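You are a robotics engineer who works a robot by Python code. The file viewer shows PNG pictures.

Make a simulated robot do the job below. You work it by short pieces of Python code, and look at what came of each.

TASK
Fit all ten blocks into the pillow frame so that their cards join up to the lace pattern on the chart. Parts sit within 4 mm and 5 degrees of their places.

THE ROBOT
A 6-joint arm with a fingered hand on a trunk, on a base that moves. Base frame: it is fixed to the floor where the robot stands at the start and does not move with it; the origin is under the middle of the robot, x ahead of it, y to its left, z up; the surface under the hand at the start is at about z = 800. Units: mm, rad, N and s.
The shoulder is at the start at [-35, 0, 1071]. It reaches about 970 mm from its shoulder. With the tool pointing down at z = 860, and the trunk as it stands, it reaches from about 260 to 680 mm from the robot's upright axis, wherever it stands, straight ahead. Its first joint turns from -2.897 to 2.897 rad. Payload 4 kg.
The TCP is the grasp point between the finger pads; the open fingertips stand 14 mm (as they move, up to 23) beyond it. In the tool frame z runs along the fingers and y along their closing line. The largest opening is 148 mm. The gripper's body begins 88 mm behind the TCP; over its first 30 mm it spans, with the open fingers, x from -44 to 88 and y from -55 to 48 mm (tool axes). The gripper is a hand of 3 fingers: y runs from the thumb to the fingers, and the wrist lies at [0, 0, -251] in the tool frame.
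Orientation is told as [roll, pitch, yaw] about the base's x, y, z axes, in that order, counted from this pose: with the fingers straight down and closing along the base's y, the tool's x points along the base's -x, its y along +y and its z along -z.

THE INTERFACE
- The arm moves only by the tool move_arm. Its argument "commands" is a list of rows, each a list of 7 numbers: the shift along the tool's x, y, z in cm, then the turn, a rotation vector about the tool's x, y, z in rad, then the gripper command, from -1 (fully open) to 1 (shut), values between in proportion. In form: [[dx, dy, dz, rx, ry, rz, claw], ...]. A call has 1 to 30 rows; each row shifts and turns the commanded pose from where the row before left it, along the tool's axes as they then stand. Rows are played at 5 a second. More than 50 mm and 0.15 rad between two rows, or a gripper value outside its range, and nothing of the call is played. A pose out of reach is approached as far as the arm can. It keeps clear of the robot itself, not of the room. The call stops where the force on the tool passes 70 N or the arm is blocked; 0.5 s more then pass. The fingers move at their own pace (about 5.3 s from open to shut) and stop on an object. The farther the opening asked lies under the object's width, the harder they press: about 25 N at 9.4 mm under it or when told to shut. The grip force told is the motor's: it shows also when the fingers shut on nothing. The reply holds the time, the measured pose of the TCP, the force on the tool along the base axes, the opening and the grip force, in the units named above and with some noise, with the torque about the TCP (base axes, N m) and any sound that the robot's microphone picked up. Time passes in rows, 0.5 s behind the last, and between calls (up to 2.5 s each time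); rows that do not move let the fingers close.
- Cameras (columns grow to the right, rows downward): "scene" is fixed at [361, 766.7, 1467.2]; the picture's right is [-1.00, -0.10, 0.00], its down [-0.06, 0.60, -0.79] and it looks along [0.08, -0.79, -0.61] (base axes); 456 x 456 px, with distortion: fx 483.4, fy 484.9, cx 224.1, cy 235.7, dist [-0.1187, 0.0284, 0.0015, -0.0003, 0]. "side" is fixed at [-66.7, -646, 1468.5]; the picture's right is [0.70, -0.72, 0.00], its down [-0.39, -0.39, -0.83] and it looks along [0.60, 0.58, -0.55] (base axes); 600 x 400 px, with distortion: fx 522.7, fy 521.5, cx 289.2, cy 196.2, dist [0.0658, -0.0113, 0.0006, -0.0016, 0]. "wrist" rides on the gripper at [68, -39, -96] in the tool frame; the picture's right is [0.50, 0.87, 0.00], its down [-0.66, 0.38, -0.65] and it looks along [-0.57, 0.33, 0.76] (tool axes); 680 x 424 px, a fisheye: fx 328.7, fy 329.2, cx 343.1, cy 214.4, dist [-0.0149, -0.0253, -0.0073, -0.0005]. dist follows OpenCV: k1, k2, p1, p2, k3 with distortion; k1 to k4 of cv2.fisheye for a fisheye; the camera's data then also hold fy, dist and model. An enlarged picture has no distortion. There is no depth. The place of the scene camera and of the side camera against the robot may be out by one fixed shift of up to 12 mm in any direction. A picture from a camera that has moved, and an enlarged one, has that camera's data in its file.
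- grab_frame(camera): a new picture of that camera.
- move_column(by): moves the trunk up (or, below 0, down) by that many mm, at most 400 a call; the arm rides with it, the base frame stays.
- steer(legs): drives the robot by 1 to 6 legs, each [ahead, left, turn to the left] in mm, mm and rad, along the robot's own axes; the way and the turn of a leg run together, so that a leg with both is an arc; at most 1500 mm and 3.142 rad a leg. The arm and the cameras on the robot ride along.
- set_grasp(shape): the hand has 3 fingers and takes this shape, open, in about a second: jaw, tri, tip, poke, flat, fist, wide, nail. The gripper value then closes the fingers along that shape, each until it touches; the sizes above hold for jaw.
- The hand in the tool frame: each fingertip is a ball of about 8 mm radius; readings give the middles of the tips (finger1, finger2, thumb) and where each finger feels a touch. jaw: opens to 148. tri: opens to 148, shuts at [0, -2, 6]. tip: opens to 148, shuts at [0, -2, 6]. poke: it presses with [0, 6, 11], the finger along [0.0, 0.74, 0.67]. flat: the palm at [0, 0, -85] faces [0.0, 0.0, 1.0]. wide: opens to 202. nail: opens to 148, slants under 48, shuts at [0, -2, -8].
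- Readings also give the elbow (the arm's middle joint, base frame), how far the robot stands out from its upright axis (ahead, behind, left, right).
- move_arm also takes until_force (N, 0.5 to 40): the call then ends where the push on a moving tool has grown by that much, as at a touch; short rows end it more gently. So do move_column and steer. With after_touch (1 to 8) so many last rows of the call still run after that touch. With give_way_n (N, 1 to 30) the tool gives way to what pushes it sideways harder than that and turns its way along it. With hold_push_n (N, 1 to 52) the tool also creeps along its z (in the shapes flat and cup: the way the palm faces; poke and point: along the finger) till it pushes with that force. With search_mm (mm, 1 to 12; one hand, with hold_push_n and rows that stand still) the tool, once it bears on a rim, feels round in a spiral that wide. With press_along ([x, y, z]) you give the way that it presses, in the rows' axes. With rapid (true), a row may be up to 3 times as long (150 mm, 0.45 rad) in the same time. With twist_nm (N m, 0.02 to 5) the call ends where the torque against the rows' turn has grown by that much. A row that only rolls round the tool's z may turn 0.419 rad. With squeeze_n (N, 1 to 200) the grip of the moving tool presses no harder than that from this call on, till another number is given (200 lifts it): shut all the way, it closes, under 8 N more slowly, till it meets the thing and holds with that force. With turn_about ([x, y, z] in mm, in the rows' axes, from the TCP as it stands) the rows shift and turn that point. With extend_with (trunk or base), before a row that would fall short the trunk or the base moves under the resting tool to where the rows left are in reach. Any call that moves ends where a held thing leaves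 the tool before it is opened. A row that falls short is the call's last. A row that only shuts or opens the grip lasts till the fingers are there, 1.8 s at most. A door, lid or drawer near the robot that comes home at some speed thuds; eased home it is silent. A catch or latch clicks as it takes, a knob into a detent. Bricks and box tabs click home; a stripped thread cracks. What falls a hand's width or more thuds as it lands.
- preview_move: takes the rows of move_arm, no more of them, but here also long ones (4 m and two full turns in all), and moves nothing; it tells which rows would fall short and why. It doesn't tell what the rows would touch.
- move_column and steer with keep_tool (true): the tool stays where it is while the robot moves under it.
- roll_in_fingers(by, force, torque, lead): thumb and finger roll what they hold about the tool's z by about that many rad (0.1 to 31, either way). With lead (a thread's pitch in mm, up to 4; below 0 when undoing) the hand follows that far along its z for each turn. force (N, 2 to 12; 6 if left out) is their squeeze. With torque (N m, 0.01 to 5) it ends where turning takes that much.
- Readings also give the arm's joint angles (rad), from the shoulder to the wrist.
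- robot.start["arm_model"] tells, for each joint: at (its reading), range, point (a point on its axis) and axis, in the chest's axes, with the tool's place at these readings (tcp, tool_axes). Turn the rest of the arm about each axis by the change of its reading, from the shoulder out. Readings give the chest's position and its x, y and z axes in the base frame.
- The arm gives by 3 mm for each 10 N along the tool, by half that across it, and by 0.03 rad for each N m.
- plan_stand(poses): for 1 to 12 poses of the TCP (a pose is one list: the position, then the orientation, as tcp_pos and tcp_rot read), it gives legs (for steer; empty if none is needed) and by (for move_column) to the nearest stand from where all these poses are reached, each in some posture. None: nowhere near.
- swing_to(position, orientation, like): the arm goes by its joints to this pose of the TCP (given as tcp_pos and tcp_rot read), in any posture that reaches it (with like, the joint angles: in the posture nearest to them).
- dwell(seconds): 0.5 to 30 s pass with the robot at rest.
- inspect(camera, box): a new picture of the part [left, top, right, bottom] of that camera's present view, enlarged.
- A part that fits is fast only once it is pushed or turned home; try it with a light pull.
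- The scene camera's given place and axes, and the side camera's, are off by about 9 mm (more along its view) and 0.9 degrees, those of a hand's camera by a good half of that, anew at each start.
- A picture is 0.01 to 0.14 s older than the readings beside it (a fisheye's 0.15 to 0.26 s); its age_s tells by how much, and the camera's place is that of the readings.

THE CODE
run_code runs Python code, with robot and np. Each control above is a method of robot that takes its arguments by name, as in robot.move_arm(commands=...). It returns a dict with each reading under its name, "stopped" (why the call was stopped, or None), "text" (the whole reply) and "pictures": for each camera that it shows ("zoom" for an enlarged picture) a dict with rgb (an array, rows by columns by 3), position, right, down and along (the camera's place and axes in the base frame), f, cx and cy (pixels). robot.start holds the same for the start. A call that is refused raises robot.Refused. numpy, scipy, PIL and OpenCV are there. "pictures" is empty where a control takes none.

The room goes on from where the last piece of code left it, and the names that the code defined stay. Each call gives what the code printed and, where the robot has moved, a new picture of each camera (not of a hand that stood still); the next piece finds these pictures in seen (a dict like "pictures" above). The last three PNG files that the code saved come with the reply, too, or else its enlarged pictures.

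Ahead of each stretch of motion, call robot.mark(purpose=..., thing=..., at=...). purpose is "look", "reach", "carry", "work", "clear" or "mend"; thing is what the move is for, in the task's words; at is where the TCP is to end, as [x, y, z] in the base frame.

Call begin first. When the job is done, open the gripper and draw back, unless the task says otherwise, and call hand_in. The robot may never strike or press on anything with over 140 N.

Request:
begin()

```text
The code runs in /workdir/runs/start0.
t: 0.0
tcp_pos: [334.8, -82.5, 1106.1]
tcp_rot: [0.001, 0.0, -0.001]
force: [0.7, 0.6, -0.3]
moment: [-0.02, 0.02, -0.01]
finger_gap: 148.0
grasp_force: 0.0
shape: jaw
fingertips: [[71.8, 40.8, 6.1], [-71.4, 41.7, 5.7], [0.0, -81.8, 5.7]]
joint angles: [0.258, -0.152, 0.0, 1.922, 0.047, 1.208, -1.843]
elbow: [11.0, 4.7, 1443.4]
trunk travel left (down, up): [-223.0, 94.0]
robot x, y, heading: [-3.2, -0.7, 0.003]
stands out: [418.0, 303.0, 354.0, 260.0]
chest position: [-63.9, -0.5, 1075.9]
chest axes: [[0.9855, 0.0, -0.1695], [0.0, 1.0, 0.0], [0.1695, 0.0, 0.9855]]
at 0 s; pictures: scene, wrist, side
```

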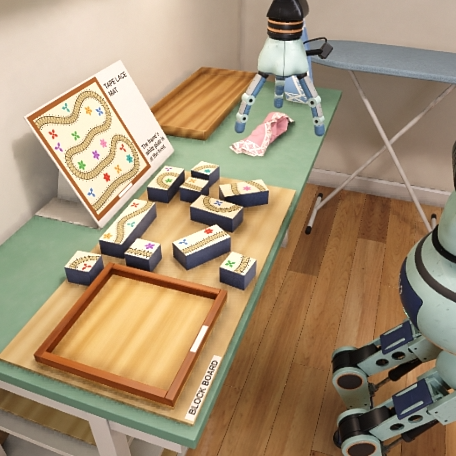

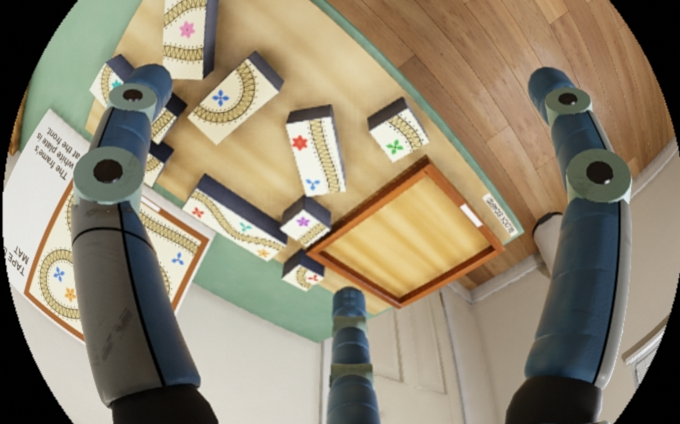

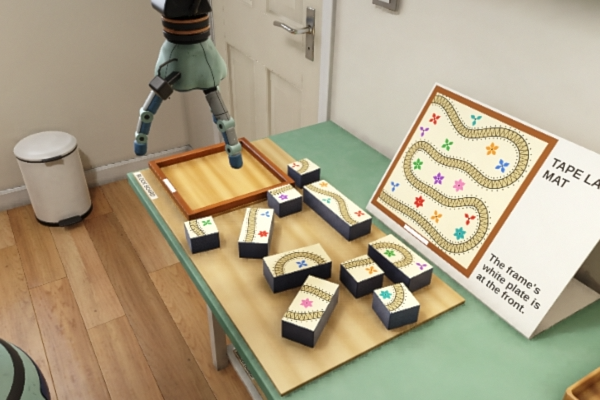

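```python
from PIL import Image
import cv2, json
print(robot.start.keys())
for k,v in robot.start['pictures'].items():
    print(k,{a:(b if a!='rgb' else b.shape) for a,b in v.items()})
print(robot.start['arm_model'])
Z={}
def zoom(name,cam,box):
    r=robot.inspect(camera=cam,box=box)
    p=r['pictures']['zoom']; Z[name]=p
    Image.fromarray(p['rgb']).save(name+'.png')
    print(name,{a:(b if a!='rgb' else b.shape) for a,b in p.items()})
    return p
zoom('chart_side','side',[360,75,570,285])
zoom('chart_scene','scene',[15,55,185,235])
zoom('blocks_side','side',[170,140,450,360])
```

```text
dict_keys(['stopped', 'text', 't', 'tcp_pos', 'tcp_rot', 'force', 'moment', 'finger_gap', 'grasp_force', 'shape', 'fingertips', 'joint angles', 'elbow', 'trunk travel left (down, up)', 'robot x, y, heading', 'stands out', 'chest position', 'chest axes', 'pictures', 'arm_model'])
scene {'position': array([ 361. ,  766.7, 1467.2]), 'right': array([-0.9954, -0.0956,  0.    ]), 'down': array([-0.0581,  0.6046, -0.7944]), 'along': array([ 0.0759, -0.7908, -0.6074]), 'f': 483.4, 'cx': 224.1, 'cy': 235.7, 'fy': 484.9, 'dist': array([-0.1187,  0.0284,  0.0015, -0.0003,  0.    ]), 'model': 'radial', 'age_s': 0.109, 'rgb': (456, 456, 3)}
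wrist {'position': array([ 267. , -122.5, 1202.1]), 'right': array([-0.498 ,  0.8672, -0.0013]), 'down': array([0.656 , 0.3778, 0.6534]), 'along': array([ 0.5671,  0.3247, -0.757 ]), 'f': 328.7, 'cx': 343.1, 'cy': 214.4, 'fy': 329.2, 'dist': array([-0.0149, -0.0253, -0.0073, -0.0005]), 'model': 'fisheye', 'age_s': 0.22, 'rgb': (424, 680, 3)}
side {'position': array([ -66.7, -646. , 1468.5]), 'right': array([ 0.6986, -0.7155,  0.    ]), 'down': array([-0.3946, -0.3853, -0.8342]), 'along': array([ 0.5968,  0.5828, -0.5515]), 'f': 522.7, 'cx': 289.2, 'cy': 196.2, 'fy': 521.5, 'dist': array([ 0.0658, -0.0113,  0.0006, -0.0016,  0.    ]), 'model': 'radial', 'age_s': 0.058, 'rgb': (400, 600, 3)}
{'at': [0.25883, -0.15167, 0.0, 1.92091, 0.04643, 1.20794, -1.84254], 'range': [[-2.86234, 2.86234], [-1.46608, 2.05949], [0.0, 0.0], [0.03491, 2.56563], [-2.86234, 2.86234], [-2.00713, 2.00713], [-3.00197, 3.00197]], 'point': [[30.0, 0.0, -167.5], [30.0, 0.0, 0.0], [13.6, 4.3, 111.0], [11.6, 4.9, 375.8], [123.7, -24.8, 391.3], [346.4, -83.8, 345.0], [358.3, -83.8, 276.0]], 'axis': [[0.0, 0.0, -1.0], [0.256, 0.9667, 0.0], [0.0, 0.0, 0.0], [0.256, 0.9667, 0.0], [0.9477, -0.251, -0.197], [0.2646, 0.9633, 0.0455], [0.1697, 0.0, -0.9855]], 'slides': [False, False, False, False, False, False, False], 'tcp': [388.9, -83.8, 98.0], 'tool_axes': [[-0.9855, 0.0001, -0.1697], [0.0001, 1.0, 0.0], [0.1697, 0.0, -0.9855]]}
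chart_side {'position': array([ -66.7, -646. , 1468.5]), 'right': array([ 0.6986, -0.7155,  0.    ]), 'down': array([-0.3946, -0.3853, -0.8342]), 'along': array([ 0.5968,  0.5828, -0.5515]), 'f': 986.0, 'cx': 15.9, 'cy': 228.2, 'age_s': 0.058, 'rgb': (396, 600, 3)}
chart_scene {'position': array([ 361. ,  766.7, 1467.2]), 'right': array([-0.9954, -0.0956,  0.    ]), 'down': array([-0.0581,  0.6046, -0.7944]), 'along': array([ 0.0759, -0.7908, -0.6074]), 'f': 1178.5, 'cx': 540.8, 'cy': 457.6, 'age_s': 0.109, 'rgb': (456, 456, 3)}
blocks_side {'position': array([ -66.7, -646. , 1468.5]), 'right': array([ 0.6986, -0.7155,  0.    ]), 'down': array([-0.3946, -0.3853, -0.8342]), 'along': array([ 0.5968,  0.5828, -0.5515]), 'f': 942.8, 'cx': 262.6, 'cy': 101.5, 'age_s': 0.058, 'rgb': (396, 600, 3)}
at 0 s; pictures: chart_side.png, chart_scene.png, blocks_side.png
```

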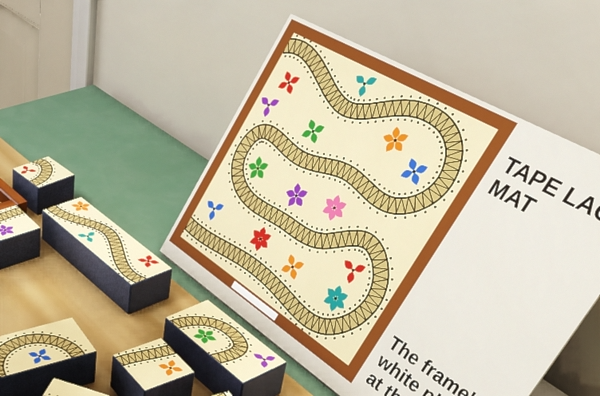

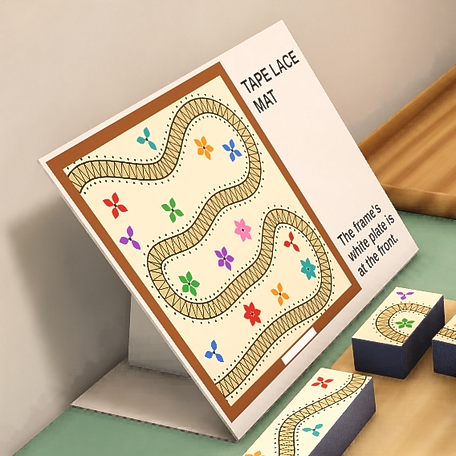

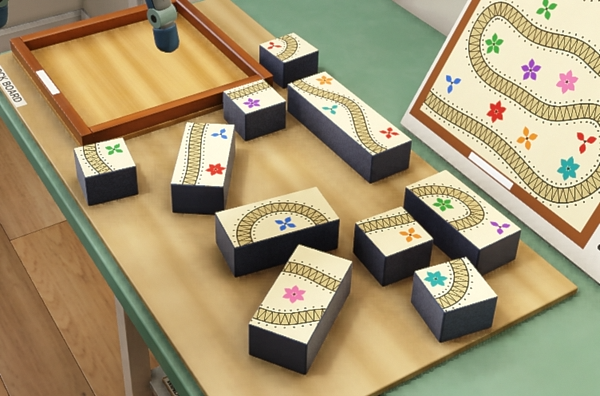

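```python
def proj(p,P):
    P=np.asarray(P,float); d=P-p['position']
    x=d@p['right']; y=d@p['down']; z=d@p['along']
    m=p.get('model'); fy=p.get('fy',p['f'])
    if m=='fisheye':
        r=np.hypot(x,y); th=np.arctan2(r,z); k=p['dist']
        td=th*(1+k[0]*th**2+k[1]*th**4+k[2]*th**6+k[3]*th**8)
        s=td/np.maximum(r,1e-9); a=x*s;b=y*s
    else:
        a=x/z;b=y/z
        if m=='radial':
            k1,k2,p1,p2,k3=p['dist']; r2=a*a+b*b; s=1+k1*r2+k2*r2**2+k3*r2**3
            a,b=a*s+2*p1*a*b+p2*(r2+2*a*a), b*s+p1*(r2+2*b*b)+2*p2*a*b
    return np.stack([p['f']*a+p['cx'],fy*b+p['cy']],-1)
def ray(p,uv):
    uv=np.asarray(uv,float).reshape(-1,1,2); fy=p.get('fy',p['f'])
    K=np.array([[p['f'],0,p['cx']],[0,fy,p['cy']],[0,0,1.]])
    m=p.get('model')
    if m=='fisheye': n=cv2.fisheye.undistortPoints(uv,K,np.array(p['dist'],float))
    elif m=='radial': n=cv2.undistortPoints(uv,K,np.array(p['dist'],float))
    else: n=cv2.undistortPoints(uv,K,None)
    n=n.reshape(-1,2)
    d=n[:,:1]*p['right']+n[:,1:]*p['down']+p['along']
    return d/np.linalg.norm(d,axis=1,keepdims=True)
def onz(p,uv,z):
    d=ray(p,uv); t=(z-p['position'][2])/d[:,2]
    return p['position']+d*t[:,None]
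def ortho(p,z,x0,x1,y0,y1,s):
    # image: up = +x, left=+y
    xs=x1-(np.arange(int((x1-x0)*s))+0.0)/s; ys=y1-(np.arange(int((y1-y0)*s))+0.0)/s
    X,Y=np.meshgrid(xs,ys,indexing='ij')
    uv=proj(p,np.stack([X,Y,np.full_like(X,z)],-1)).astype(np.float32)
    return cv2.remap(p['rgb'],uv[...,0],uv[...,1],cv2.INTER_CUBIC)
def zoomq(name,cam,box):
    p=robot.inspect(camera=cam,box=box)['pictures']['zoom']; Z[name]=p; return p
def save(a,name,k=1):
    im=Image.fromarray(a)
    if k!=1: im=im.resize((int(im.width*k),int(im.height*k)),Image.BICUBIC)
    im.save(name+'.png')
zoomq('sc_frame','scene',[20,220,240,440]); zoomq('sc_blocks','scene',[55,120,285,350]); zoomq('sd_frame','side',[130,120,330,253])
save(Z['sc_frame']['rgb'],'a',2);save(Z['sc_blocks']['rgb'],'b',2);save(Z['sd_frame']['rgb'],'c',2)
```

```text
at 0 s; pictures: a.png, b.png, c.png
```

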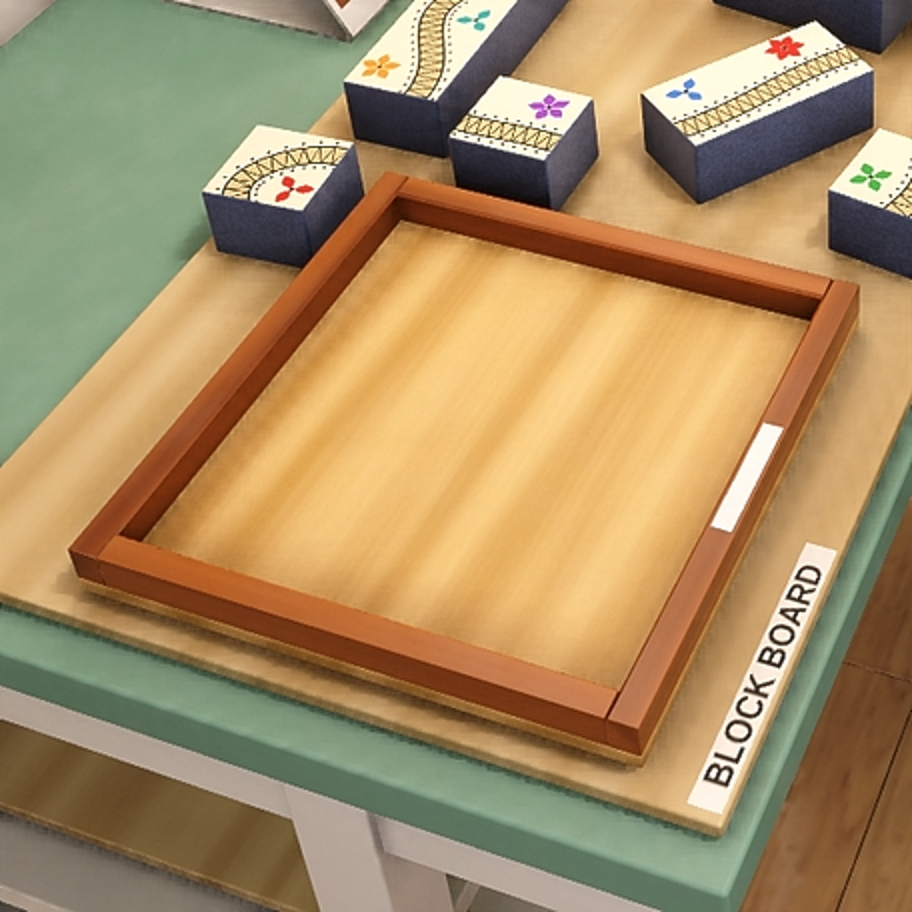

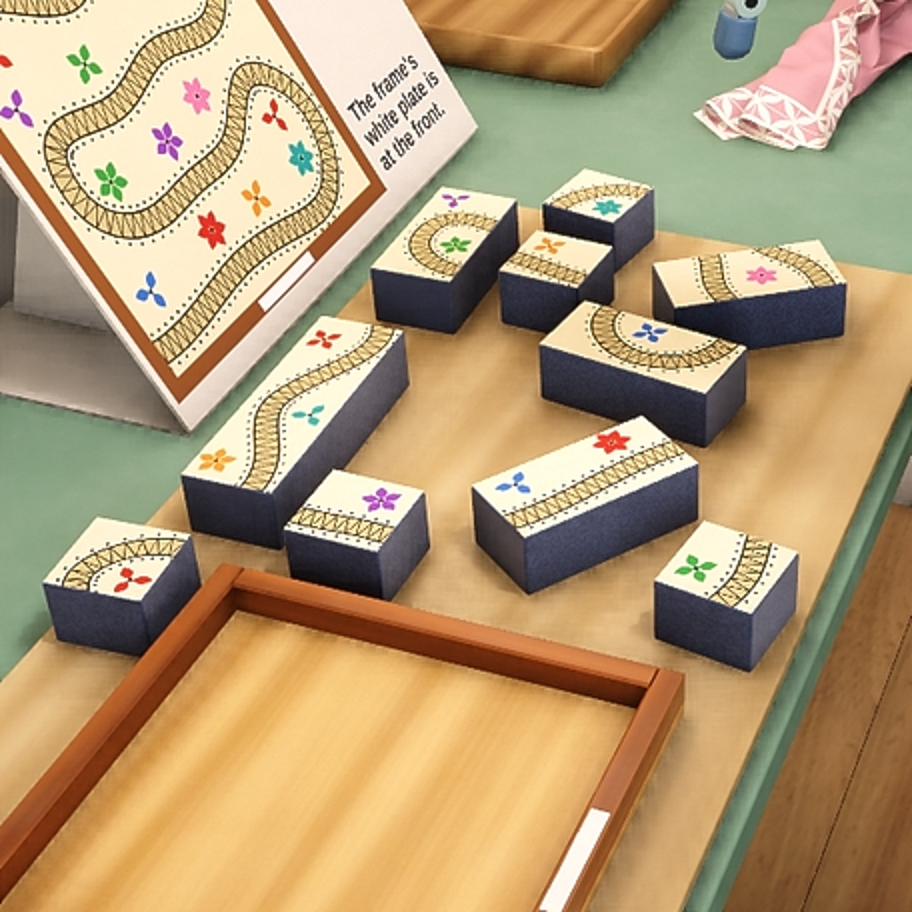

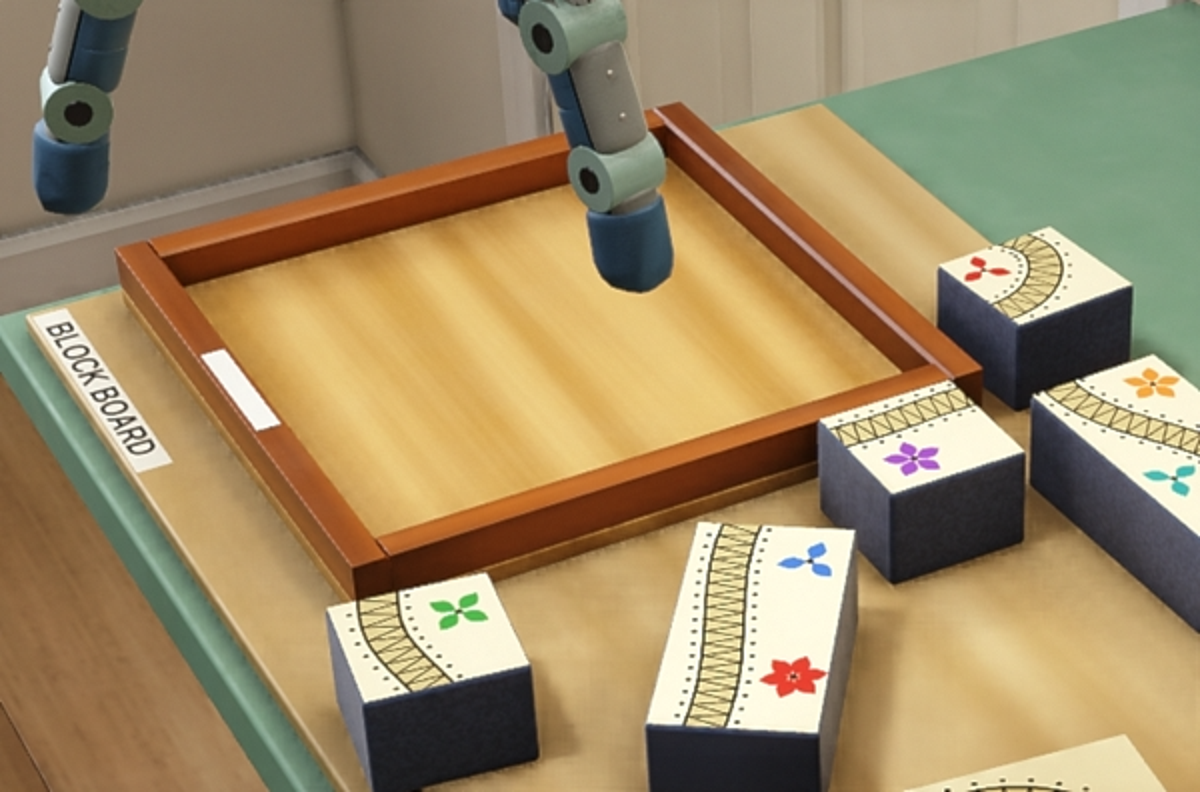

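```python
def tri(obs):
    A=np.zeros((3,3));b=np.zeros(3);R=[]
    for p,uv in obs:
        d=ray(p,uv)[0];M=np.eye(3)-np.outer(d,d);A+=M;b+=M@p['position'];R.append((M,p['position']))
    X=np.linalg.solve(A,b)
    return X,[round(float(np.linalg.norm(M@(X-o))),1) for M,o in R]
h=lambda u,v:((u+.5)/2-.5,(v+.5)/2-.5)
a=Z['sc_frame'];b=Z['sc_blocks'];c=Z['sd_frame']
for n,o in {'fr NL':[(a,h(640,727)),(c,h(117,249))],'fr NR':[(a,h(859,284)),(c,h(353,568))],'fr FL':[(a,h(68,549)),(c,h(680,101))],'fr FR':[(a,h(387,171)),(c,h(982,368))],
 'green1':[(b,h(655,595)),(c,h(486,572))],'green2':[(b,h(753,619)),(c,h(327,607))],'green3':[(b,h(799,553)),(c,h(364,702))],'green4':[(b,h(705,521)),(c,h(530,664))],
 'green3b':[(b,h(796,604)),(c,h(374,795))],
 'red1':[(a,h(203,193)),(c,h(1048,227))],'red2':[(a,h(302,211)),(c,h(938,264))],'red3':[(a,h(355,142)),(c,h(1017,323))],'red4':[(a,h(258,126)),(c,h(1132,284))],'red3b':[(a,h(364,192)),(c,h(1017,409))],
 }.items():
    X,e=tri(o);print(n,X.round(1),e)
p=Z['chart_side']
src=np.float32([[294,32],[497,130],[349,366],[180,238]]);dst=np.float32([[40,40],[840,40],[840,840],[40,840]])
Hc=cv2.getPerspectiveTransform(src,dst);ch=cv2.warpPerspective(p['rgb'],Hc,(880,880),flags=cv2.INTER_CUBIC)
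chart=ch.copy()
for i in range(5):
    cv2.line(ch,(40+200*i,40),(40+200*i,840),(0,0,255),1);cv2.line(ch,(40,40+200*i),(840,40+200*i),(0,0,255),1)
save(ch,'a')
save(ortho(Z['blocks_side'],845,300,760,-280,420,1.5),'b')
save(ortho(robot.start['pictures']['wrist'],845,300,760,-280,420,1.5),'c')
```

```text
fr NL [478.8 359.6 843.9] [2.3, 2.3]
fr NR [417.8 116.3 839.8] [0.3, 0.3]
fr FL [725.9 297.5 840.8] [4.0, 4.0]
fr FR [664.5  52.6 837.2] [2.6, 2.6]
green1 [438.5  70.5 848.8] [2.0, 2.0]
green2 [387.5  88.8 852.6] [0.4, 0.4]
green3 [366.4  38.2 852.7] [0.8, 0.8]
green4 [416.2  16.3 852.1] [0.3, 0.3]
green3b [365.6  36.5 816.3] [1.9, 1.9]
red1 [743.1  92.  851.2] [3.5, 3.5]
red2 [690.  101.8 852.3] [3.1, 3.1]
red3 [679.8  49.  852.1] [2.7, 2.7]
red4 [734.1  38.6 850.4] [3.3, 3.3]
red3b [680.1  46.9 815.4] [0.8, 0.8]
at 0 s; pictures: a.png, b.png, c.png
```

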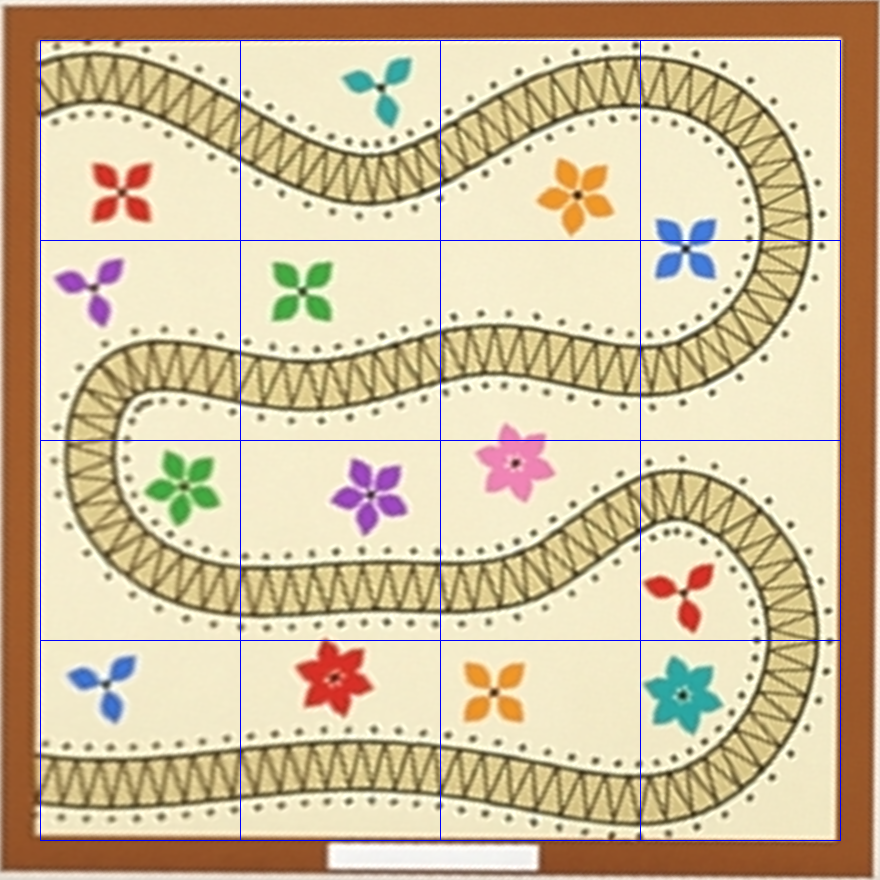

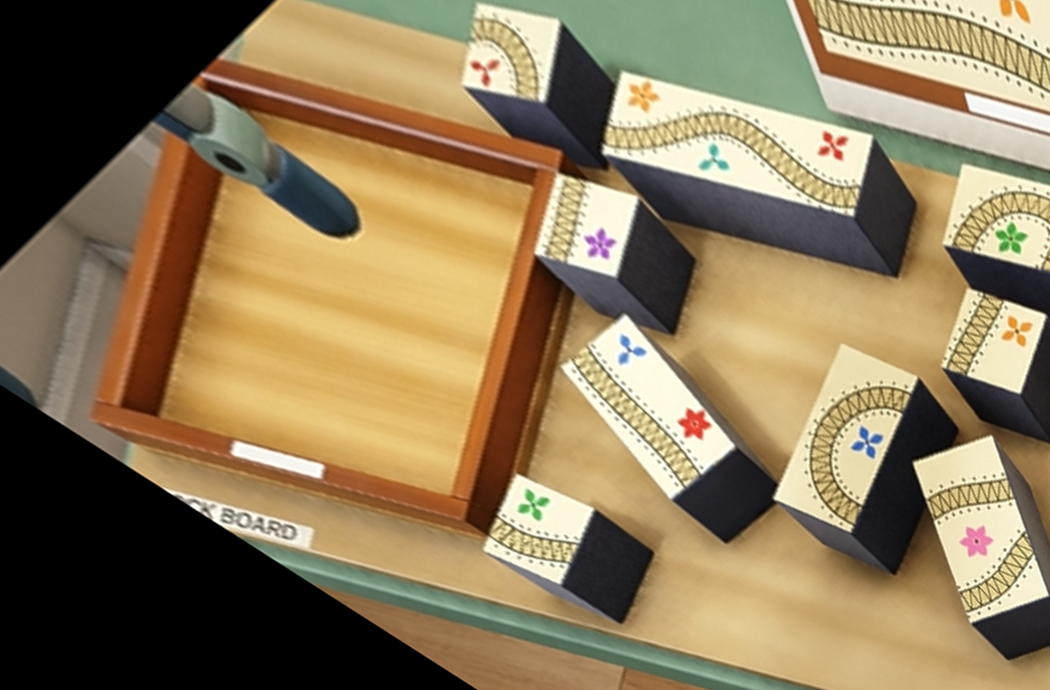

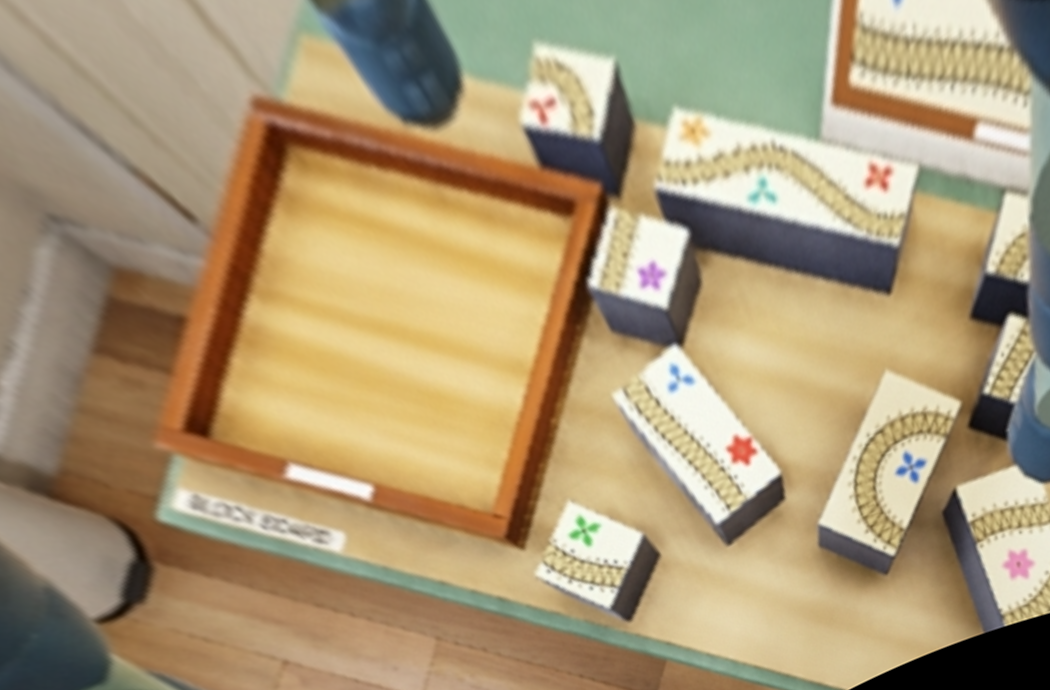

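```python
import time
t0=time.time()
p=zoomq('t1','side',[175,205,235,255]);print({a:(b if a!='rgb' else b.shape) for a,b in p.items()},time.time()-t0)
save(p['rgb'],'a',2)
p=zoomq('t2','wrist',[340,85,460,175]);print({a:(b if a!='rgb' else b.shape) for a,b in p.items()})
save(p['rgb'],'b',1.5)
p=zoomq('t3','scene',[215,5,350,140]);print({a:(b if a!='rgb' else b.shape) for a,b in p.items()})
q=zoomq('t4','side',[110,20,270,180])
im=np.zeros((456,456+600,3),np.uint8);im[:,:456]=p['rgb'];im[:396,456:]=q['rgb']
save(im,'c',1.6)
r=robot.grab_frame(camera='wrist');print(r['text']);print(r.keys())
for i in range(5):
    p=robot.grab_frame(camera='wrist')['pictures']['wrist'];print(p['position'],p['right'],p['along'])
```

```text
{'position': array([ -66.7, -646. , 1468.5]), 'right': array([ 0.6986, -0.7155,  0.    ]), 'down': array([-0.3946, -0.3853, -0.8342]), 'along': array([ 0.5968,  0.5828, -0.5515]), 'f': 4139.1, 'cx': 964.3, 'cy': -69.8, 'age_s': 0.058, 'rgb': (396, 600, 3)} 0.5800669193267822
{'position': array([ 267. , -122.5, 1202.1]), 'right': array([-0.498 ,  0.8672, -0.0013]), 'down': array([0.656 , 0.3778, 0.6534]), 'along': array([ 0.5671,  0.3247, -0.757 ]), 'f': 1674.4, 'cx': 16.3, 'cy': 807.0, 'age_s': 0.22, 'rgb': (680, 680, 3)}
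{'position': array([ 361. ,  766.7, 1467.2]), 'right': array([-0.9954, -0.0956,  0.    ]), 'down': array([-0.0581,  0.6046, -0.7944]), 'along': array([ 0.0759, -0.7908, -0.6074]), 'f': 1541.7, 'cx': 34.4, 'cy': 761.9, 'age_s': 0.109, 'rgb': (456, 456, 3)}
taken
dict_keys(['stopped', 'text', 'taken', 'pictures'])
[ 267.  -122.5 1202.1] [-0.498   0.8672 -0.0013] [ 0.5671  0.3247 -0.757 ]
[ 267.  -122.5 1202.1] [-0.498   0.8672 -0.0013] [ 0.5671  0.3247 -0.757 ]
[ 267.  -122.5 1202.1] [-0.498   0.8672 -0.0013] [ 0.5671  0.3247 -0.757 ]
[ 267.  -122.5 1202.1] [-0.498   0.8672 -0.0013] [ 0.5671  0.3247 -0.757 ]
[ 267.  -122.5 1202.1] [-0.498   0.8672 -0.0013] [ 0.5671  0.3247 -0.757 ]
at 0 s; pictures: a.png, b.png, c.png
```

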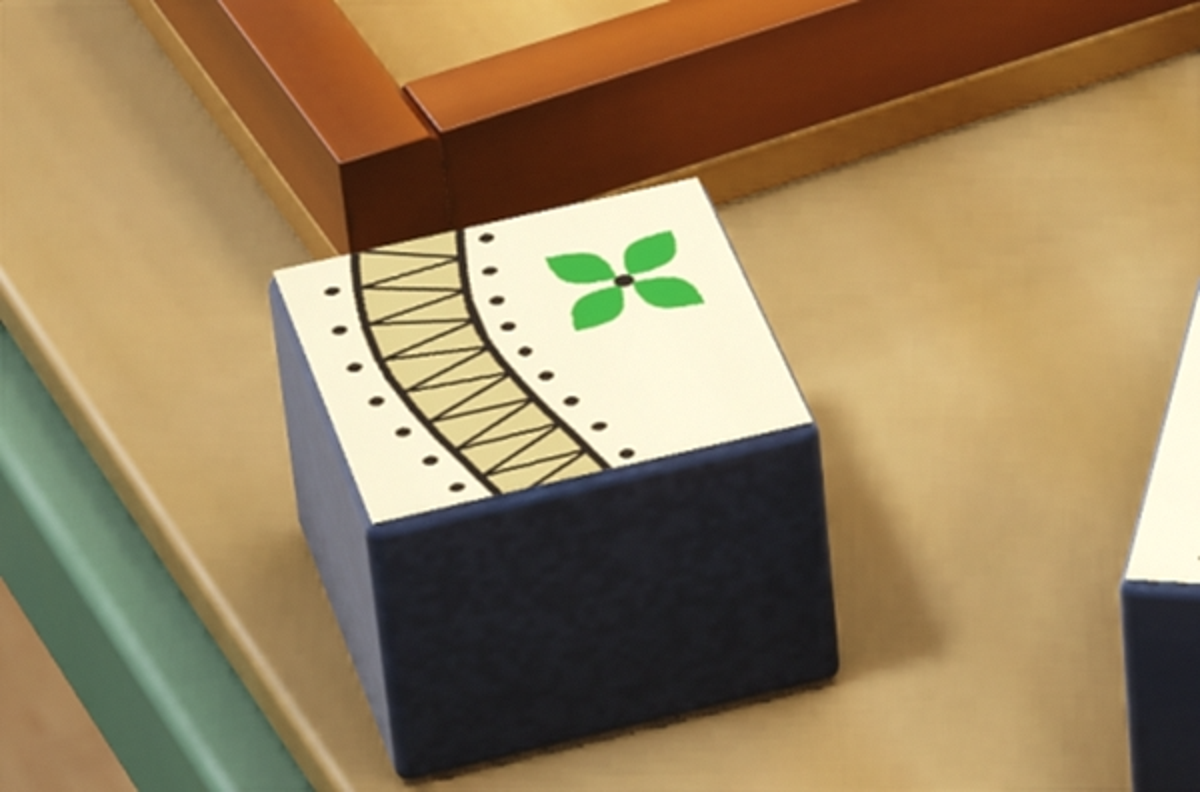

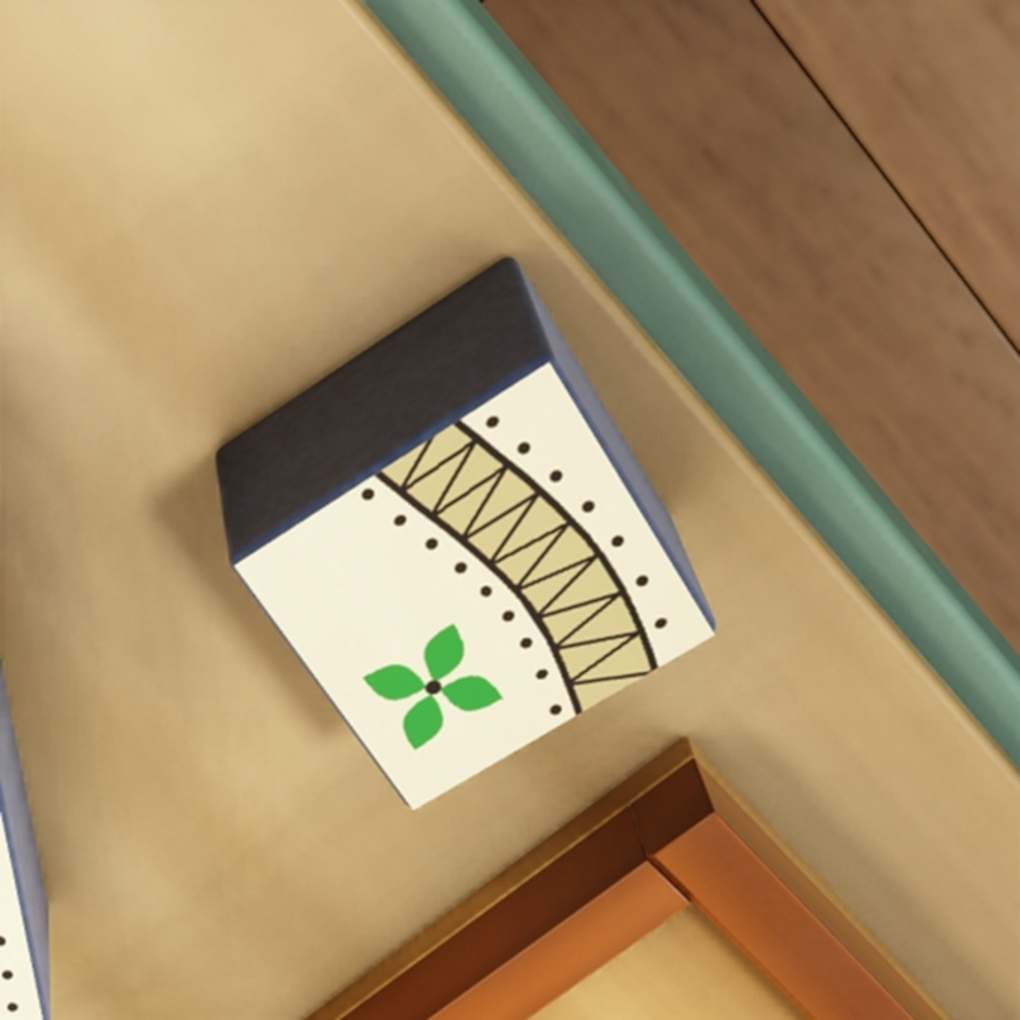

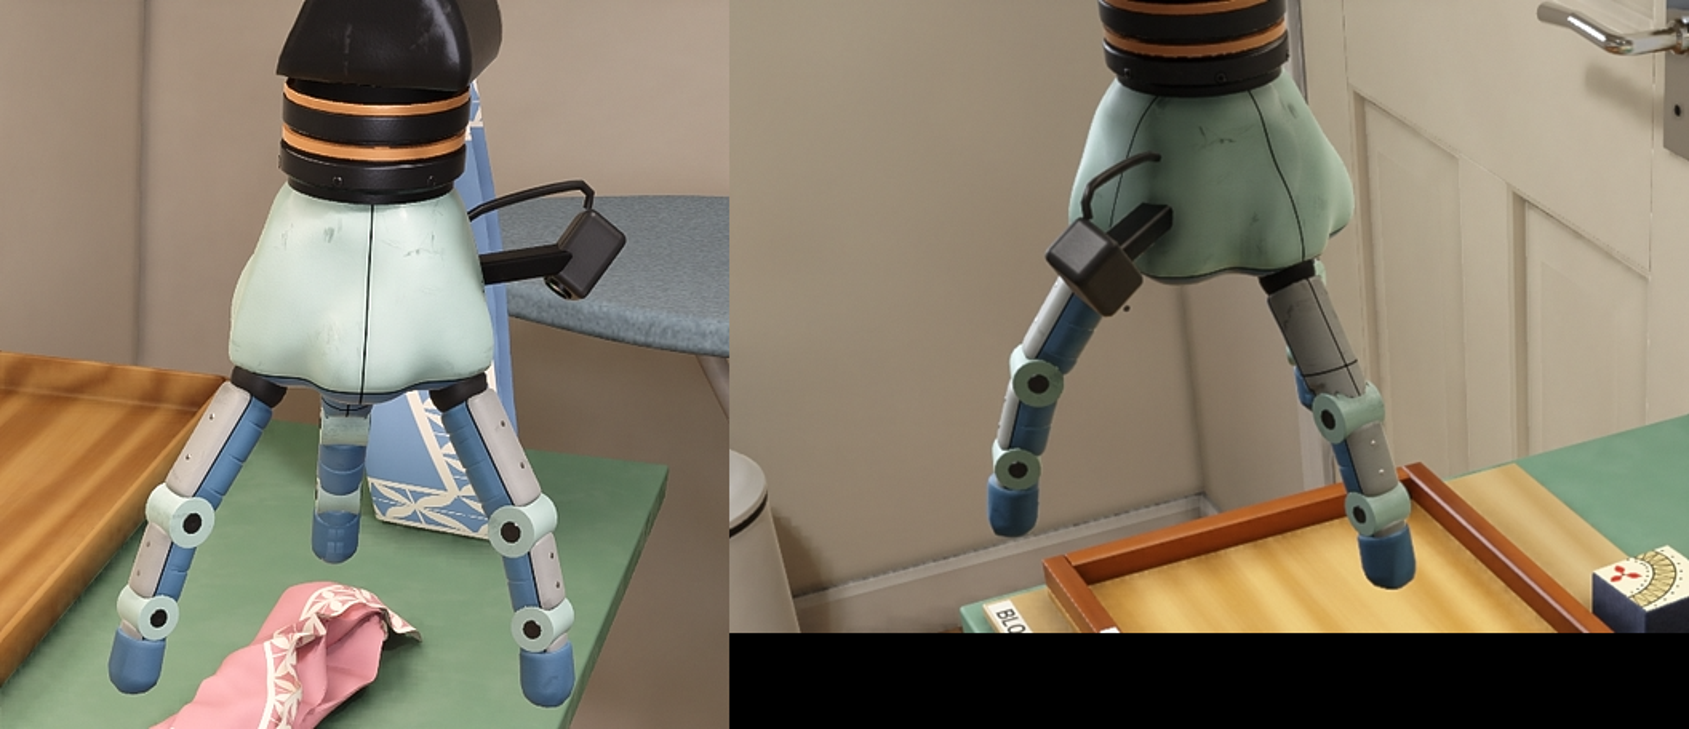

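```python
from scipy.spatial.transform import Rotation as Rot
from scipy.optimize import least_squares
from scipy.ndimage import map_coordinates, gaussian_filter
DIM=dict(L=(1,3),B=(2,1),G=(2,1),g=(1,1),P=(2,1),p=(1,1),r=(1,1),R=(1,2),o=(1,1),t=(1,1))
CELL=dict(L=(1.5,.5),B=(1,-1.5),G=(0,1.5),g=(.5,.5),P=(0,-.5),p=(-.5,.5),r=(-.5,-1.5),R=(-1.5,1),o=(-1.5,-.5),t=(-1.5,-1.5))
yaw0=dict(r=-9,L=166,p=-104,R=-50,g=-24,B=158,P=19,o=-110,G=-102,t=-15)
sc={'r':[(43,585),(141,601),(194,534),(98,517)],'L':[(181,476),(274,492),(404,329),(323,316)],'p':[(284,533),(382,551),(426,487),(333,470)],'R':[(472,488),(526,537),(698,462),(642,416)],'g':[(655,595),(753,619),(799,553),(705,521)],'B':[(540,343),(708,393),(747,347),(585,301)],'P':[(652,264),(674,309),(847,284),(819,240)],'o':[(499,268),(577,286),(613,246),(537,229)],'t':[(542,204),(612,222),(655,187),(586,169)],'G':[(370,268),(453,279),(518,197),(442,187)]}
sd={'r':[(260,41),(298,32),(319,48),(280,59)],'L':[(287,85),(324,71),(412,140),(373,156)],'p':[(223,91),(263,79),(286,101),(246,114)],'R':[(184,123),(235,125),(223,185),(171,183)],'g':[(75,148),(126,138),(137,166),(84,177)],'B':[(215,213),(316,187),(339,220),(234,248)],'P':[(302,244),(352,261),(304,345),(249,325)],'o':[(353,221),(402,207),(433,239),(384,255)],'t':[(413,272),(464,257),(497,296),(445,313)],'G':[(405,185),(447,169),(521,231),(479,250)]}
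wo={'r':[(535,43),(615,56),(600,138),(521,125)],'L':[(673,107),(918,163),(901,244),(655,187)],'p':[(609,206),(689,227),(668,307),(589,285)],'R':[(673,345),(782,473),(720,525),(613,396)],'g':[(569,501),(644,532),(612,607),(537,575)],'B':[(887,371),(961,403),(894,558),(819,525)]}
W0=robot.start['pictures']['wrist']
FULL={k:robot.start['pictures'][k] for k in ('scene','side','wrist')}
init={}
for k in DIM:
    init['scene',k]=onz(Z['sc_blocks'],[h(*x) for x in sc[k]],850)
    init['side',k]=onz(Z['blocks_side'],sd[k],850)
    if k in wo: init['wrist',k]=np.array([[760-v/1.5,420-u/1.5,845] for u,v in wo[k]])
def boxfor(full,P,m=6):
    uv=proj(full,P);H,W=full['rgb'].shape[:2]
    l,t=uv.min(0)-m;r,b=uv.max(0)+m
    return [int(max(0,l)),int(max(0,t)),int(min(W,r+1)),int(min(H,b+1))]
def edgefit(img,a,b,inside,rng,n=60,sign=1,thr=8,tol=0.7,minfrac=.2,trim=.05):
    # img float 2D, bright inside (sign=1). returns two end points of supported line piece
    a=np.array(a,float);b=np.array(b,float);L=np.linalg.norm(b-a);t=(b-a)/L;nn=np.array([t[1],-t[0]])
    if (np.array(inside)-a)@nn>0: nn=-nn
    ss=np.linspace(trim,1-trim,n)*L;ds=np.arange(-rng,rng+.01,.25)
    pts=a+ss[:,None,None]*t+ds[None,:,None]*nn
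    H,W=img.shape
    ok=((pts[...,0]>1)&(pts[...,0]<W-2)&(pts[...,1]>1)&(pts[...,1]<H-2))
    v=map_coordinates(img,[pts[...,1],pts[...,0]],order=3,mode='nearest')
    g=-np.gradient(v,.25,axis=1); g=np.abs(g) if sign==0 else g*sign
    g[~ok]=0
    S=[];D=[]
    for i in range(n):
        j=g[i].argmax()
        if g[i,j]<thr or j==0 or j==len(ds)-1 or not(ok[i,j-1] and ok[i,j+1]): continue
        y0,y1,y2=g[i,j-1:j+2];S.append(ss[i]);D.append(ds[j]+.25*.5*(y0-y2)/(y0-2*y1+y2-1e-9))
    if len(S)<max(6,minfrac*n): return None
    S=np.array(S);D=np.array(D);best=None;rs=np.random.RandomState(0)
    for _ in range(200):
        i,j=rs.choice(len(S),2,replace=False)
        if abs(S[i]-S[j])<.08*L: continue
        m=(D[j]-D[i])/(S[j]-S[i]);inl=np.abs(D-D[i]-m*(S-S[i]))<tol
        if best is None or inl.sum()>best.sum(): best=inl
    if best is None or best.sum()<max(6,minfrac*n): return None
    c=np.polyfit(S[best],D[best],1);s0,s1=np.percentile(S[best],[8,92])
    return np.array([a+s*t+np.polyval(c,s)*nn for s in (s0,s1)]),best.sum()/n
def cardimg(p): 
    x=p['rgb'].astype(float);return gaussian_filter(.5*x[...,2]+.5*x[...,1],.8)
def R2(a): return np.array([[np.cos(a),-np.sin(a)],[np.sin(a),np.cos(a)]])
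SG=np.array([[1,1],[1,-1],[-1,-1],[-1,1.]])
def rect(x,y,yaw,hu,hv,z): return np.c_[(SG*[hu,hv])@R2(yaw).T+[x,y],np.full(4,z)]
OBS=[];tiles=[]
for (cam,k),P in init.items():
    cen=P.mean(0);M=rect(cen[0],cen[1],np.radians(yaw0[k]),DIM[k][0]*27.5,DIM[k][1]*27.5,cen[2])
    P=P[[np.linalg.norm(P-m,axis=1).argmin() for m in M]];init[cam,k]=P
    p=zoomq(cam+'_'+k,cam,boxfor(FULL[cam],P));uv=proj(p,P);im=cardimg(p);vis=p['rgb'].copy()
    for e in range(4):
        f=edgefit(im,uv[e],uv[(e+1)%4],uv.mean(0),10,thr=4)
        if f is None: print('miss',cam,k,e);continue
        OBS.append(dict(cam=cam,p={a:b for a,b in p.items() if a!='rgb'},obj=k,e=e,uv=f[0],q=f[1],shot=0))
        cv2.line(vis,tuple(f[0][0].round().astype(int)),tuple(f[0][1].round().astype(int)),(255,0,0),2)
    tiles.append(cv2.resize(vis,(228,228),interpolation=cv2.INTER_AREA))
while len(tiles)%7: tiles.append(tiles[0]*0)
save(np.vstack([np.hstack(tiles[i:i+7]) for i in range(0,len(tiles),7)]),'a')
```

```text
miss scene g 3
miss side g 0
miss wrist g 3
miss side r 0
miss side r 1
at 0 s; pictures: a.png
```

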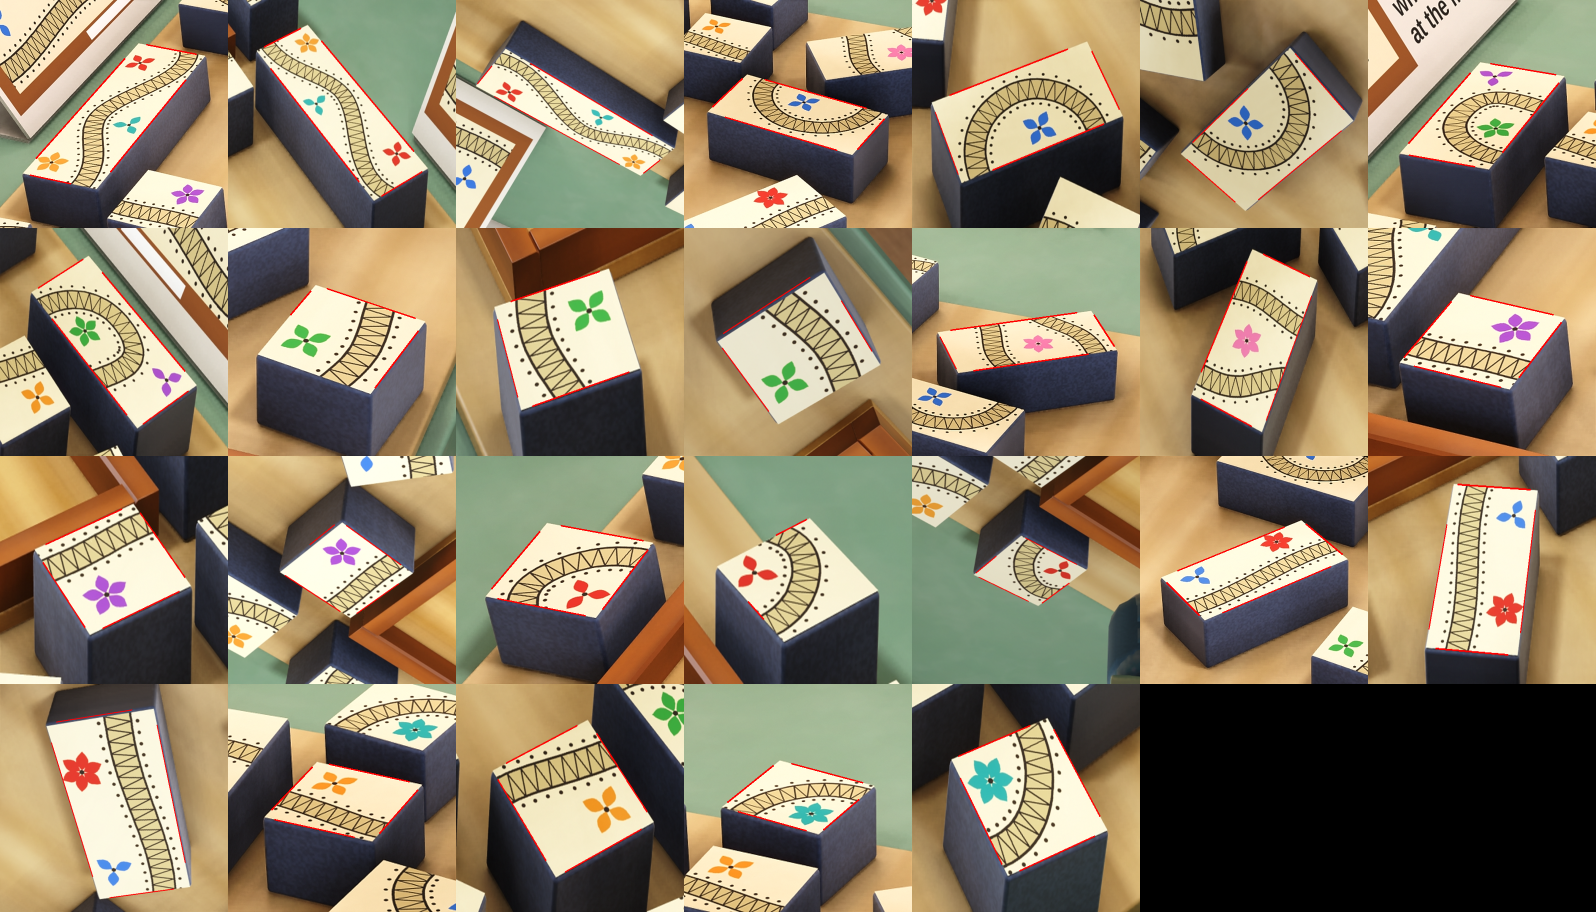

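```python
def strip(p): return {a:b for a,b in p.items() if a!='rgb'}
PAR={'scene':np.zeros(6),'side':np.zeros(6),'wrist':np.zeros(6),'S':np.array([56.,1.5]),'zt':np.array([846.])}
for k in DIM: PAR[k]=np.r_[init['scene',k].mean(0)[:2],np.radians(yaw0[k])]
def fix(p,cam,P=None,shot=None):
    P=P or PAR; d=P[cam]
    Rc=np.c_[p['right'],p['down'],p['along']]
    pos=p['position']+Rc@d[:3];Rn=Rc@cv2.Rodrigues(d[3:])[0]
    if cam=='wrist' and ('shot',shot) in P:
        s=P['shot',shot];pos=pos+s[:3];Rn=cv2.Rodrigues(s[3:])[0]@Rn
    q=dict(p);q.update(position=pos,right=Rn[:,0],down=Rn[:,1],along=Rn[:,2]);return q
def card(k,P=None,pose=None,z=None):
    P=P or PAR;S,g=P['S'];x,y,a=P[k] if pose is None else pose
    return rect(x,y,a,(DIM[k[0]][0]*S-g)/2,(DIM[k[0]][1]*S-g)/2,(P['zt'][0] if len(k)==1 else P['zt'][0]+P['dz'][0]) if z is None else z)
def edge3(o,P):
    if o['obj']=='F': return fedge(o['e'],P)
    C=card(o['obj'],P);return C[[o['e'],(o['e']+1)%4]]
def lineres(q,E,uv):
    a,b=proj(q,E);t=(b-a)/np.linalg.norm(b-a);return (uv-a)@np.array([t[1],-t[0]])
def ores(o,P):
    q=fix(o['p'],o['cam'],P,o['shot'])
    if 'X' in o: return (proj(q,o['X'])-o['uv'])/o['sig']
    return lineres(q,edge3(o,P),o['uv'])/o.get('sig',.5)
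PRI={'scene':np.array([10,10,13,.012,.012,.012]),'side':np.array([10,10,13,.012,.012,.012]),'wrist':np.array([3,3,4,.006,.006,.006])}
from scipy.sparse import lil_matrix
def solve(keys=None,obs=None,verbose=True):
    obs=OBS if obs is None else obs; keys=keys or list(PAR)
    idx={};n=0
    for k in keys: idx[k]=slice(n,n+len(PAR[k]));n+=len(PAR[k])
    pk=[k for k in keys if k in PRI]
    def deps(o):
        d=[o['cam'],'S','zt','dz',o.get('obj')]
        if o.get('obj')=='F': d+=['Fd']
        if o['cam']=='wrist': d.append(('shot',o['shot']))
        return [k for k in d if k in idx]
    for it in range(12):
        Hh=np.zeros((n,n));gg=np.zeros(n)
        for o in obs:
            r=ores(o,PAR);cols=[];J=[]
            for k in deps(o):
                for j in range(len(PAR[k])):
                    P=dict(PAR);P[k]=PAR[k].copy();P[k][j]+=1e-5;J.append((ores(o,P)-r)/1e-5);cols.append(idx[k].start+j)
            if not cols: continue
            J=np.array(J).T;w=1/(1+(r/(2 if it>3 else 200/4**it))**2)
            Hh[np.ix_(cols,cols)]+=J.T@(J*w[:,None]);gg[cols]+=J.T@(w*r)
        for k in pk:
            i=np.arange(n)[idx[k]];Hh[i,i]+=1/PRI[k]**2;gg[i]+=PAR[k]/PRI[k]**2
        Hh+=np.eye(n)*1e-6
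        dx=-np.linalg.solve(Hh,gg)
        for k in keys: PAR[k]=PAR[k]+dx[idx[k]]
        if it>4 and np.abs(dx).max()<2e-2: break
    sd_=np.sqrt(np.diag(np.linalg.inv(Hh)))
    rr=np.array([np.abs(ores(o,PAR)).max() for o in obs]);print('n',len(rr),'median',np.median(rr).round(2),'>4:',[(o['cam'],o.get('obj'),o.get('e'),o['shot'],round(x,1)) for o,x in zip(obs,rr.tolist()) if x>4])
    if verbose:
        for k in keys: print(k,PAR[k].round(4),'+-',sd_[idx[k]].round(3))
np.set_printoptions(suppress=True,linewidth=200)
t0=time.time();solve();print(time.time()-t0)
R0=np.diag([-1.,1,-1])
def Rtool(rpy): return Rot.from_euler('xyz',rpy).as_matrix()@R0
st=robot.start;tips=np.array(st['tcp_pos'])+np.array(st['fingertips'])@Rtool(st['tcp_rot']).T
tiles=[]
for cam in FULL:
    for i,T in enumerate(tips):
        p=zoomq(f'tip{cam}{i}',cam,boxfor(fix(FULL[cam],cam),T[None],m=50 if cam=='wrist' else 28));q=fix(p,cam)
        d=T-q['position'];d/=np.linalg.norm(d);e1=np.cross(d,[0,0,1]);e1/=np.linalg.norm(e1);e2=np.cross(d,e1)
        an=np.linspace(0,6.283,40);uv=proj(q,T+8*(np.cos(an)[:,None]*e1+np.sin(an)[:,None]*e2))
        v=p['rgb'].copy();cv2.polylines(v,[uv.round().astype(np.int32)],True,(255,0,0),1);c=proj(q,T)
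        tiles.append(cv2.getRectSubPix(v,(390,390),(float(c[0]),float(c[1]))))
save(np.vstack([np.hstack(tiles[i:i+3]) for i in range(0,9,3)]),'a')
```

```text
n 99 median 0.63 >4: [('wrist', 'p', 0, 0, 11.4), ('wrist', 'p', 2, 0, 5.1), ('wrist', 'R', 3, 0, 6.5)]
scene [ 1.8198 -0.7006  5.146   0.0092  0.0124  0.0109] +- [5.142 4.861 9.481 0.    0.003 0.003]
side [ 1.497   9.7207 -4.4715 -0.0051  0.0033 -0.0062] +- [4.295 3.278 7.957 0.    0.004 0.002]
wrist [ 0.465   1.1343  0.0606 -0.0072  0.0071  0.0013] +- [2.794 2.789 3.574 0.001 0.003 0.003]
S [56.5367  2.4599] +- [0.617 0.068]
zt [849.1462] +- [5.177]
L [642.9897 -97.0225   2.9012] +- [5.169 3.408 0.004]
B [ 452.114  -167.0492    2.7342] +- [3.721 3.133 0.004]
G [ 592.2641 -290.0103   -1.8108] +- [4.825 3.864 0.005]
g [390.7914  31.2445  -0.414 ] +- [3.404 3.334 0.005]
P [ 393.0502 -254.6333    0.3417] +- [3.466 3.408 0.005]
p [588.9761   0.5848  -1.8434] +- [4.717 3.485 0.005]
r [700.8318  49.2261  -0.1929] +- [5.712 3.922 0.005]
R [470.9942 -39.3161  -0.8783] +- [3.824 3.165 0.004]
o [ 516.0931 -262.8865   -1.8907] +- [4.213 3.594 0.005]
t [ 498.4279 -347.2903   -0.428 ] +- [4.176 4.092 0.005]
0.7626211643218994
at 0 s; pictures: a.png
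```

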